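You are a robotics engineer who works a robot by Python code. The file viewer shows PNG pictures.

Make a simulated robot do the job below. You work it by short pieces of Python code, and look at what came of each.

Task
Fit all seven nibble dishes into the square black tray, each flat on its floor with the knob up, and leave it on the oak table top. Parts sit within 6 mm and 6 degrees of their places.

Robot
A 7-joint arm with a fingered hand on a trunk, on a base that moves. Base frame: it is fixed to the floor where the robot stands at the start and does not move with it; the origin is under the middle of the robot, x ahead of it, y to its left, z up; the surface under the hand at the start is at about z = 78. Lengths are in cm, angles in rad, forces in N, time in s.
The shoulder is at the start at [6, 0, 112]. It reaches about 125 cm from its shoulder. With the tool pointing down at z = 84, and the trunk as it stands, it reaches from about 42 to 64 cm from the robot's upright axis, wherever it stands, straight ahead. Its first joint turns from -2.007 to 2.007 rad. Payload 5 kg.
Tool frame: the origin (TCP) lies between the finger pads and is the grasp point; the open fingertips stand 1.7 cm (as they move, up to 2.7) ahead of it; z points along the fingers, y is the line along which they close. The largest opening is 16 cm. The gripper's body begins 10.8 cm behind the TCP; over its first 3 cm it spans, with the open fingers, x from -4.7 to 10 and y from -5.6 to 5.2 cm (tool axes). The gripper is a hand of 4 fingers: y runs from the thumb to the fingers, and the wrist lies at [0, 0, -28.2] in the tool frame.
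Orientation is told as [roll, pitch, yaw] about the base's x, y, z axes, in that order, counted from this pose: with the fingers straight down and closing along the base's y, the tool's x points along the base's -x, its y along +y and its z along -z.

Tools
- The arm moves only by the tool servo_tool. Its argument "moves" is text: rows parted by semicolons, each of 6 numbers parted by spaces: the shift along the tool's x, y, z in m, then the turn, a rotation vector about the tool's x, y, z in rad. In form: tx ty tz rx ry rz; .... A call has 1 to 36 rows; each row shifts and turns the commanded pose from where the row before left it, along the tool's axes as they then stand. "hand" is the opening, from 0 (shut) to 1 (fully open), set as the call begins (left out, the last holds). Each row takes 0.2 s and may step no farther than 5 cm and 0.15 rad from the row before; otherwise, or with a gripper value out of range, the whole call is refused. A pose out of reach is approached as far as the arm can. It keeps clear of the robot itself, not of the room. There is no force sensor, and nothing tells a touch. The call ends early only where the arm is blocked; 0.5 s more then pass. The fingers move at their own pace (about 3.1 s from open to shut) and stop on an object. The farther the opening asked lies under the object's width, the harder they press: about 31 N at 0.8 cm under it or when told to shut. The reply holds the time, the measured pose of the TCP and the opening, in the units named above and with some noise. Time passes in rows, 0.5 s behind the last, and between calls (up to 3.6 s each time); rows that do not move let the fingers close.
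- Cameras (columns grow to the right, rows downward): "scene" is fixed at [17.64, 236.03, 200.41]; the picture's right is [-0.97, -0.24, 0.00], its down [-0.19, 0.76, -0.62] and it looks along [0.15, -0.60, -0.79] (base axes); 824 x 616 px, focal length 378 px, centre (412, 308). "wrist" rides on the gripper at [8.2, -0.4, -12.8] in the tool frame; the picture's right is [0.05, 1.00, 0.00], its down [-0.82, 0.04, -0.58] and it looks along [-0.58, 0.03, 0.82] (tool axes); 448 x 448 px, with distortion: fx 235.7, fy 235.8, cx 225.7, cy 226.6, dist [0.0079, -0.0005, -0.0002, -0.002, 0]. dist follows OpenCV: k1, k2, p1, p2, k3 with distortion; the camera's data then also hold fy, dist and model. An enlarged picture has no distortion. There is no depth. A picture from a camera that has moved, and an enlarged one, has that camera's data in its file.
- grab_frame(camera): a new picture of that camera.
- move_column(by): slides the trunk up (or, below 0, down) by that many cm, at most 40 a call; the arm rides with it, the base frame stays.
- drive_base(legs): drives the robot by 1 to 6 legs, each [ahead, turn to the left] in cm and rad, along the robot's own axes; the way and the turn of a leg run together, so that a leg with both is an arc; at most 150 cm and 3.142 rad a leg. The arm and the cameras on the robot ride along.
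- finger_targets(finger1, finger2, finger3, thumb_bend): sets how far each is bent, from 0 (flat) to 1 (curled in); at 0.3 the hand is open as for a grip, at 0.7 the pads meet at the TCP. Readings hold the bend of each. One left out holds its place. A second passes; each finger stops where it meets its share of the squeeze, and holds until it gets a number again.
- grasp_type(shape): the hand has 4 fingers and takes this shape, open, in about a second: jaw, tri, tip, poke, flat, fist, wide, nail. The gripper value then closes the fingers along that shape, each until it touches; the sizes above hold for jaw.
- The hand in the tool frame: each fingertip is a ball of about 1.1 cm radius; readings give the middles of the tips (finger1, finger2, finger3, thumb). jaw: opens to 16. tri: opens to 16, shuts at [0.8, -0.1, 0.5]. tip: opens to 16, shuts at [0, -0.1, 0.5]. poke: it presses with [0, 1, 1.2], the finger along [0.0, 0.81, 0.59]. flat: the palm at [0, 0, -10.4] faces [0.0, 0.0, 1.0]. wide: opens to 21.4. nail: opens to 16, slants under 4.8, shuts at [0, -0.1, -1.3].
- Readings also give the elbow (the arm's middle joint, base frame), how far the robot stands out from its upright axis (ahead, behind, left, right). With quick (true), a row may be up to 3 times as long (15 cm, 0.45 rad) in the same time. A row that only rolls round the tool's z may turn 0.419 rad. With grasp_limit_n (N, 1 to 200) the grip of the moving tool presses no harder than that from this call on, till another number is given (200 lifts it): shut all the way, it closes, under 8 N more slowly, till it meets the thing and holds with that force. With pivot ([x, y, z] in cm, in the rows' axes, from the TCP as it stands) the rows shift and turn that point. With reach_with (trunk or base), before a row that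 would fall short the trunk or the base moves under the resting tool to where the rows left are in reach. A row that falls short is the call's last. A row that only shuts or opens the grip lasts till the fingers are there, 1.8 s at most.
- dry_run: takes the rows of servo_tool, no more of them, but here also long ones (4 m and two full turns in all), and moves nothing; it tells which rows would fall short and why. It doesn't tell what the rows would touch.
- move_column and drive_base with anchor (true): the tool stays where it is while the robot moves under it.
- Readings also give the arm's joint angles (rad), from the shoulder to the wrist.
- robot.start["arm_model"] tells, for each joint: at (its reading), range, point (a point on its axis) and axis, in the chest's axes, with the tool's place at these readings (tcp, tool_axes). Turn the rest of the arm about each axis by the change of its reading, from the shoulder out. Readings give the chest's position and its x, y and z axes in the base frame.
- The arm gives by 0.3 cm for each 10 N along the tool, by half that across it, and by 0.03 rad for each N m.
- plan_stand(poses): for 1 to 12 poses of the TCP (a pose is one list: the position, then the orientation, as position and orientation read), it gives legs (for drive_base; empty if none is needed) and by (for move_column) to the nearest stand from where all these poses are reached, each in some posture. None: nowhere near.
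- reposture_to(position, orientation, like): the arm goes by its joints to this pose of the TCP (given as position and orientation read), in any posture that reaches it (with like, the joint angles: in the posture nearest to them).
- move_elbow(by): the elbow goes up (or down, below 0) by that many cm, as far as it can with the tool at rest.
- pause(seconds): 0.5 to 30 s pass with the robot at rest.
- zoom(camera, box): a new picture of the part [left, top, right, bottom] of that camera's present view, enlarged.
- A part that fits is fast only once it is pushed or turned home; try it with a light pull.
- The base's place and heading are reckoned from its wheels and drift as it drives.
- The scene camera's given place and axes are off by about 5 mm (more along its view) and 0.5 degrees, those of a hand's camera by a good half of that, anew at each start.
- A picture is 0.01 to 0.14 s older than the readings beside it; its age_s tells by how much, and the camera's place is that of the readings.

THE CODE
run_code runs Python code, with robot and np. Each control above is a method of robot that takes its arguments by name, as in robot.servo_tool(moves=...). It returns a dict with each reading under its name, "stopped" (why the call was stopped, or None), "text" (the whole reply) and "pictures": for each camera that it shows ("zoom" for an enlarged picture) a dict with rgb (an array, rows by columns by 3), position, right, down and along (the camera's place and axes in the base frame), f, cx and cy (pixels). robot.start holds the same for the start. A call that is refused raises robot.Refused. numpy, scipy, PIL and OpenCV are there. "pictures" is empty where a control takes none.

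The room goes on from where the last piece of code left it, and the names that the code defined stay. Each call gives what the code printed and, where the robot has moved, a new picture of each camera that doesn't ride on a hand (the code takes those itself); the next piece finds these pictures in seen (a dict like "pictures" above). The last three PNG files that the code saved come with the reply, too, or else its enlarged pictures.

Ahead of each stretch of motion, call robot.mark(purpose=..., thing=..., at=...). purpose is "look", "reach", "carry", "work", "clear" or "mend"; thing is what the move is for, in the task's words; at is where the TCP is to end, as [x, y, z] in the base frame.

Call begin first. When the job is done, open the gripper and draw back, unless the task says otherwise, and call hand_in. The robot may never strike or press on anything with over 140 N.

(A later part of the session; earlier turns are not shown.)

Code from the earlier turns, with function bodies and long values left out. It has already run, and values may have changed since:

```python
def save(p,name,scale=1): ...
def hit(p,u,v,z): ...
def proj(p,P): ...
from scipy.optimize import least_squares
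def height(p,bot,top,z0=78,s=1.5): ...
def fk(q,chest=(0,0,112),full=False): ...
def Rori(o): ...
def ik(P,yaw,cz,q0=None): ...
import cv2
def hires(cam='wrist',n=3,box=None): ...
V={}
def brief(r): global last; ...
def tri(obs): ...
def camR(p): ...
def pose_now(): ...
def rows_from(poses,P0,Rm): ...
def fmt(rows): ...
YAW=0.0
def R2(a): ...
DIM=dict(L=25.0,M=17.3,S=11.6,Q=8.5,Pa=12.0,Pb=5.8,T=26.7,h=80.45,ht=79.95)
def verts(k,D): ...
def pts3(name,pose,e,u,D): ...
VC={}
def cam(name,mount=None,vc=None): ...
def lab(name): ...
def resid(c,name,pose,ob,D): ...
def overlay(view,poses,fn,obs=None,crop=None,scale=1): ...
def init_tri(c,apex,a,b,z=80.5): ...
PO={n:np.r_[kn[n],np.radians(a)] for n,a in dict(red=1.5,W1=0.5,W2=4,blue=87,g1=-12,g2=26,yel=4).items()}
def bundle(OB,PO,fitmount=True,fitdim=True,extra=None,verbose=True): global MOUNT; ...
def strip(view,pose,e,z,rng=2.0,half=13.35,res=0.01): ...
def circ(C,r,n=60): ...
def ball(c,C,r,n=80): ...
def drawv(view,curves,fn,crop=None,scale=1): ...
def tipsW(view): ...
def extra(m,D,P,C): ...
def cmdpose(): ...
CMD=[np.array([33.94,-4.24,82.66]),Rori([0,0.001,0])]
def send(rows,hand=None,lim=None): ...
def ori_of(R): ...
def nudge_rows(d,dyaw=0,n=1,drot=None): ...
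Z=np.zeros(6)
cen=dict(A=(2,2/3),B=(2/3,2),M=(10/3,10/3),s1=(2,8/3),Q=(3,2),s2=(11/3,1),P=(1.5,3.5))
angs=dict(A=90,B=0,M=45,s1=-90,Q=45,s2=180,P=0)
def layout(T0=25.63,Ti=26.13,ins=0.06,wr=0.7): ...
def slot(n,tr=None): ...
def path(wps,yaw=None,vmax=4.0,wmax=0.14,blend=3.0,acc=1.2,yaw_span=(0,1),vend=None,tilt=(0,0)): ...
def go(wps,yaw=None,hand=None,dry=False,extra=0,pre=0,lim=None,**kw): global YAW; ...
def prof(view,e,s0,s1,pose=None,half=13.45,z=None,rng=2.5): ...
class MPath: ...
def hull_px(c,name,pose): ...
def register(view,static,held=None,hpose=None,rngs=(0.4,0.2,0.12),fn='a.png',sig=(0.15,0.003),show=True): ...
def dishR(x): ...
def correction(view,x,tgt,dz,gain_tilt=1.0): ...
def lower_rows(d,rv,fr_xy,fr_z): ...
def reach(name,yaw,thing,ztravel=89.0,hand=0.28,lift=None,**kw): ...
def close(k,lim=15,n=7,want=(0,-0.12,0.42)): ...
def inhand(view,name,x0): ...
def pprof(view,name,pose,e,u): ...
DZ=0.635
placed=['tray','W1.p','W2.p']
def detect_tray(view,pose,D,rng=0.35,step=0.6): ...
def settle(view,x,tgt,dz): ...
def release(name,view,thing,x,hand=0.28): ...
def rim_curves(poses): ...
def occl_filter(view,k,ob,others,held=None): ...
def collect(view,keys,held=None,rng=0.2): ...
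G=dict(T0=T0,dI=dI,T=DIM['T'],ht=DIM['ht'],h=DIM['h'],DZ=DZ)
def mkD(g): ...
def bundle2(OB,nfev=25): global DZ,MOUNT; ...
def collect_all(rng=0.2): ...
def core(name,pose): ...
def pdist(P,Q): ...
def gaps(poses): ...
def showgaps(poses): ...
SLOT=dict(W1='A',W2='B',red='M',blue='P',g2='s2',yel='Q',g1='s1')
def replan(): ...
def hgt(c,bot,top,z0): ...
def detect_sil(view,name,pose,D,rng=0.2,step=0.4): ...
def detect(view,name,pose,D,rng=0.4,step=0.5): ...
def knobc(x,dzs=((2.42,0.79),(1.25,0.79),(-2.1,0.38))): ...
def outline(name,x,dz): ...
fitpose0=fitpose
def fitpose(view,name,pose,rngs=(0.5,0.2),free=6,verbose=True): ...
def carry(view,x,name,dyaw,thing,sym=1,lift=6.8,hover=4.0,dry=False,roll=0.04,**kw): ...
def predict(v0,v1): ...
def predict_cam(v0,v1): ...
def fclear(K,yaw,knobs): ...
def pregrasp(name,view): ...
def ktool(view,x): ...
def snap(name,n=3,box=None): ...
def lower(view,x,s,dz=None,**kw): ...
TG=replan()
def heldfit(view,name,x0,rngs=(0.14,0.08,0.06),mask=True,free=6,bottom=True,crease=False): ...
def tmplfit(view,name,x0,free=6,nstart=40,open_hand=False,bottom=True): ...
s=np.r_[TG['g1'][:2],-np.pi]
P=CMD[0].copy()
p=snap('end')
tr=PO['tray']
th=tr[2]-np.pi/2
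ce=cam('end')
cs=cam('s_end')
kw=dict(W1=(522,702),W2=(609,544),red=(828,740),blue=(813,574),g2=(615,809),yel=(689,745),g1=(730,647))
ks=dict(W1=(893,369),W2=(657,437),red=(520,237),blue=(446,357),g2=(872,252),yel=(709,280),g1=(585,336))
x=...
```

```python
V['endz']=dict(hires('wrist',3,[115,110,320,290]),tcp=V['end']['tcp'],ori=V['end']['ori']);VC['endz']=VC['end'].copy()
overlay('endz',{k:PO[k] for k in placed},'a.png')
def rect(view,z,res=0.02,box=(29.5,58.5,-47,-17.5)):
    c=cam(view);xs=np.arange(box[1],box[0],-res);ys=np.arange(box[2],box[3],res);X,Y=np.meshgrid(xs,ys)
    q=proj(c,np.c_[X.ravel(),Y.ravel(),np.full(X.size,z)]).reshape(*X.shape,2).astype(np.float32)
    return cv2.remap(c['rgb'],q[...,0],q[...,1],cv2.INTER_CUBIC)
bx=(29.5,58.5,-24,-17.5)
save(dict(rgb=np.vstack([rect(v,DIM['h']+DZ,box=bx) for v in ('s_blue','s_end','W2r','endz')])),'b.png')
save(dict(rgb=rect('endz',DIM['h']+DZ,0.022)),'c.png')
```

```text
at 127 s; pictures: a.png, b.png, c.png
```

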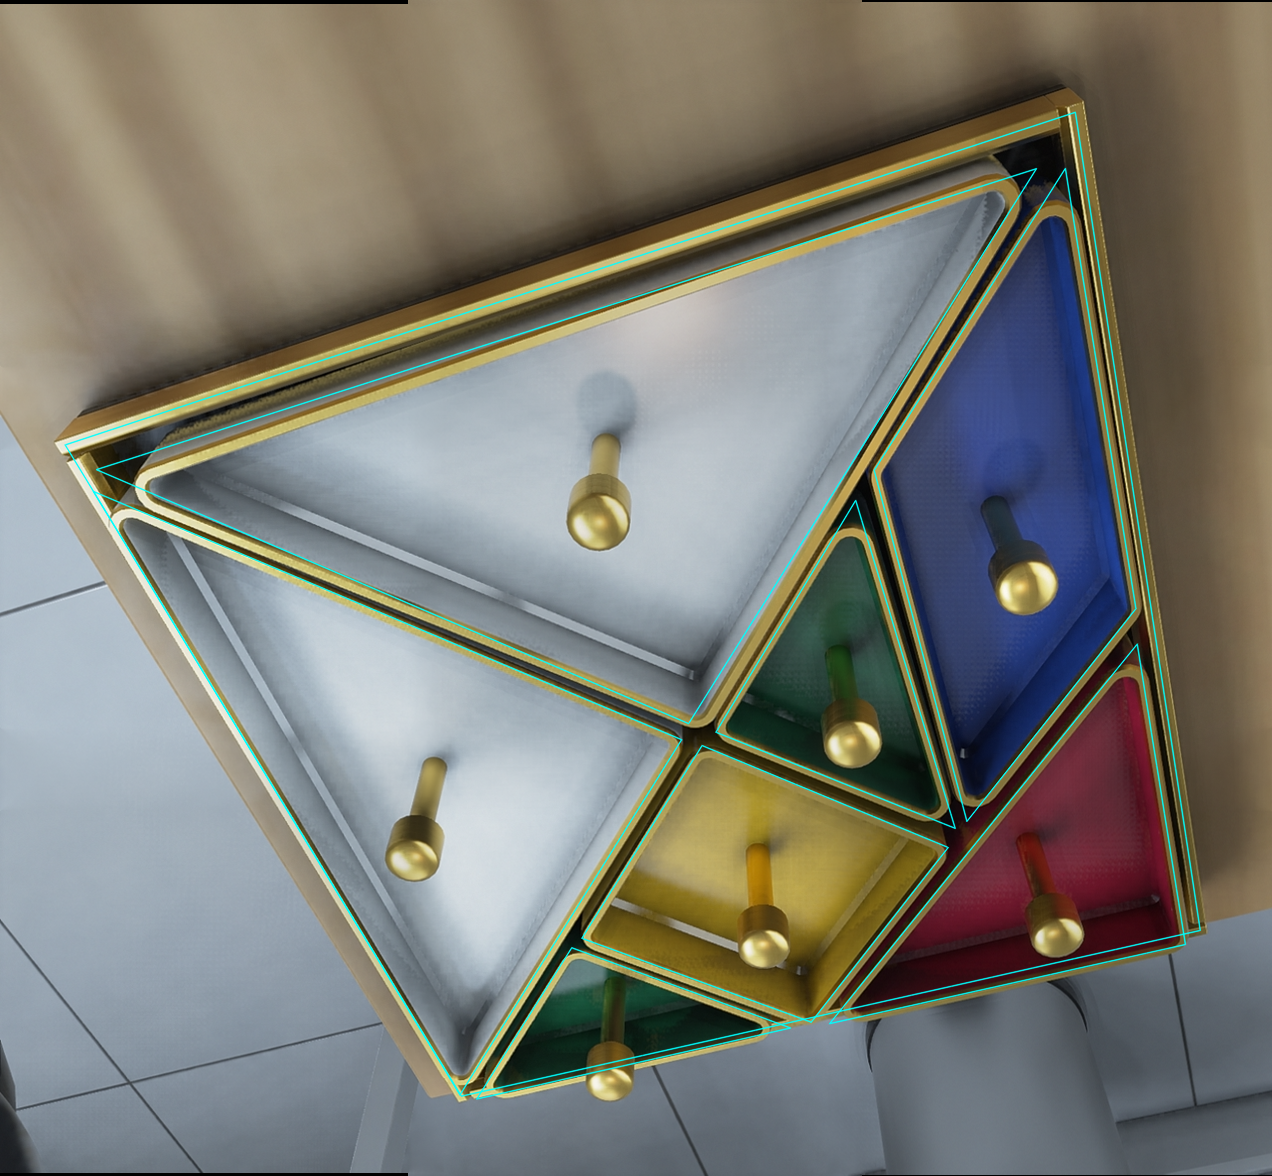

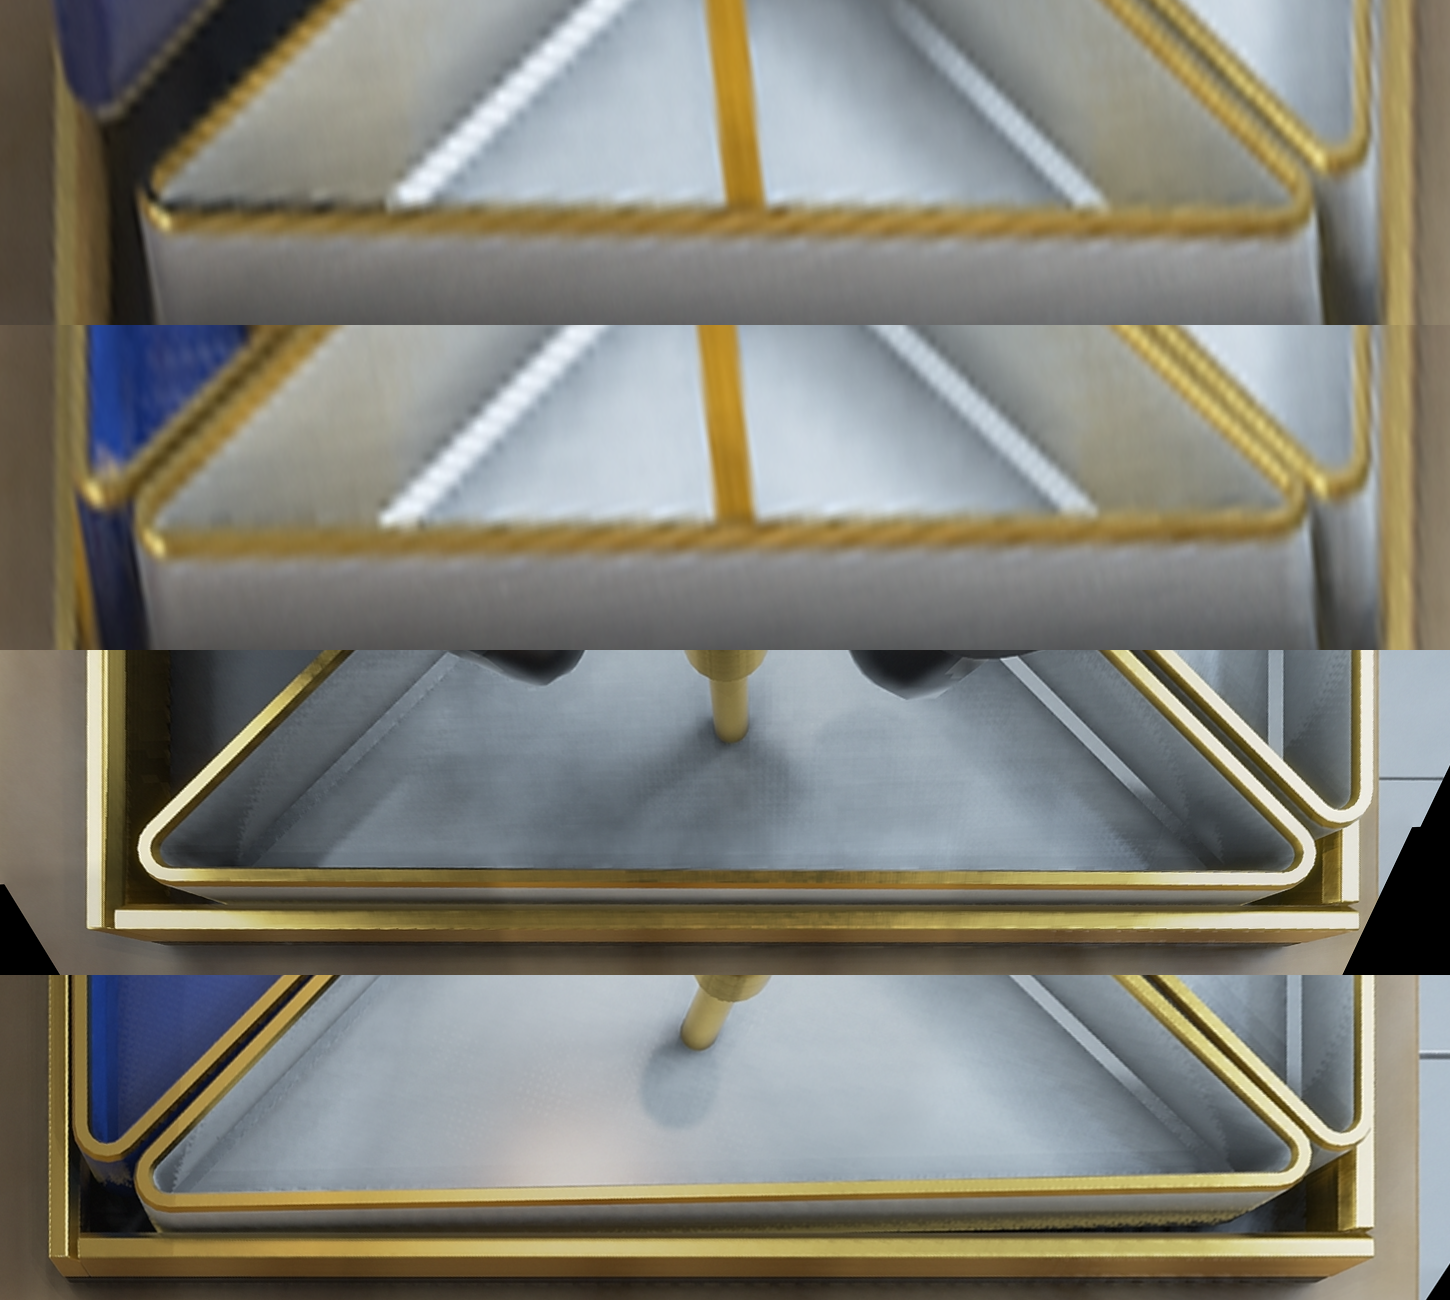

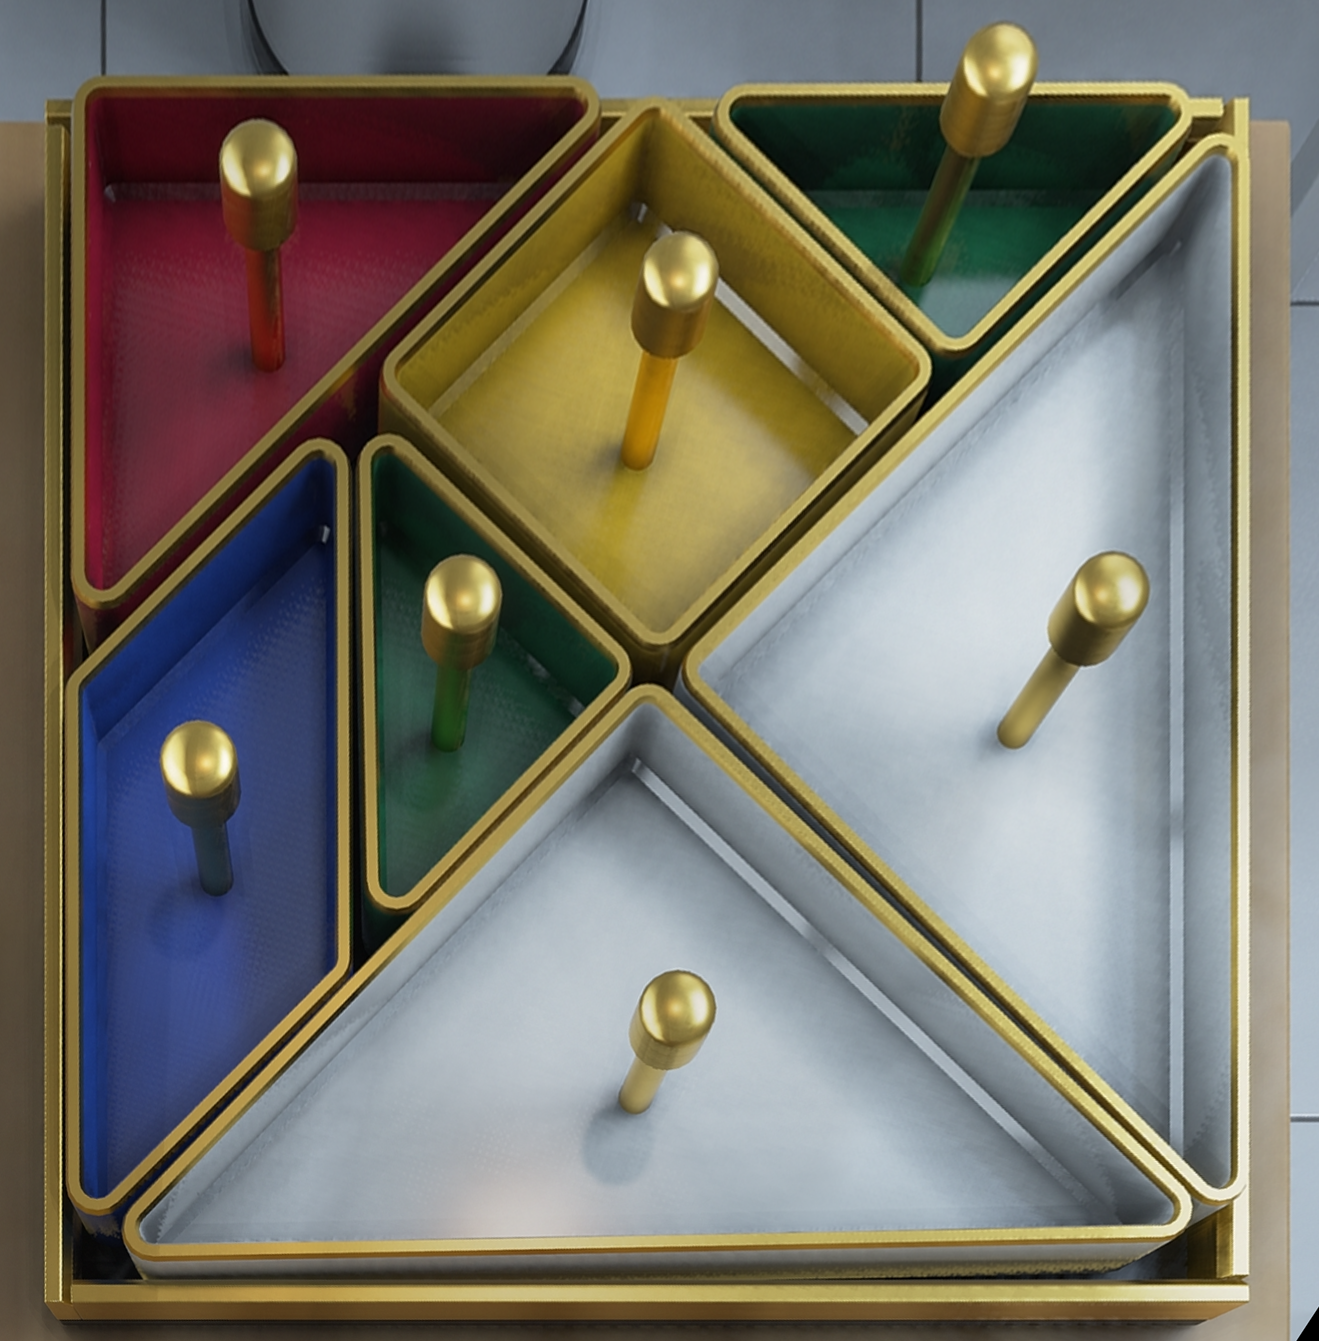

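Request:
hand_in()

```text
Handed in.
```

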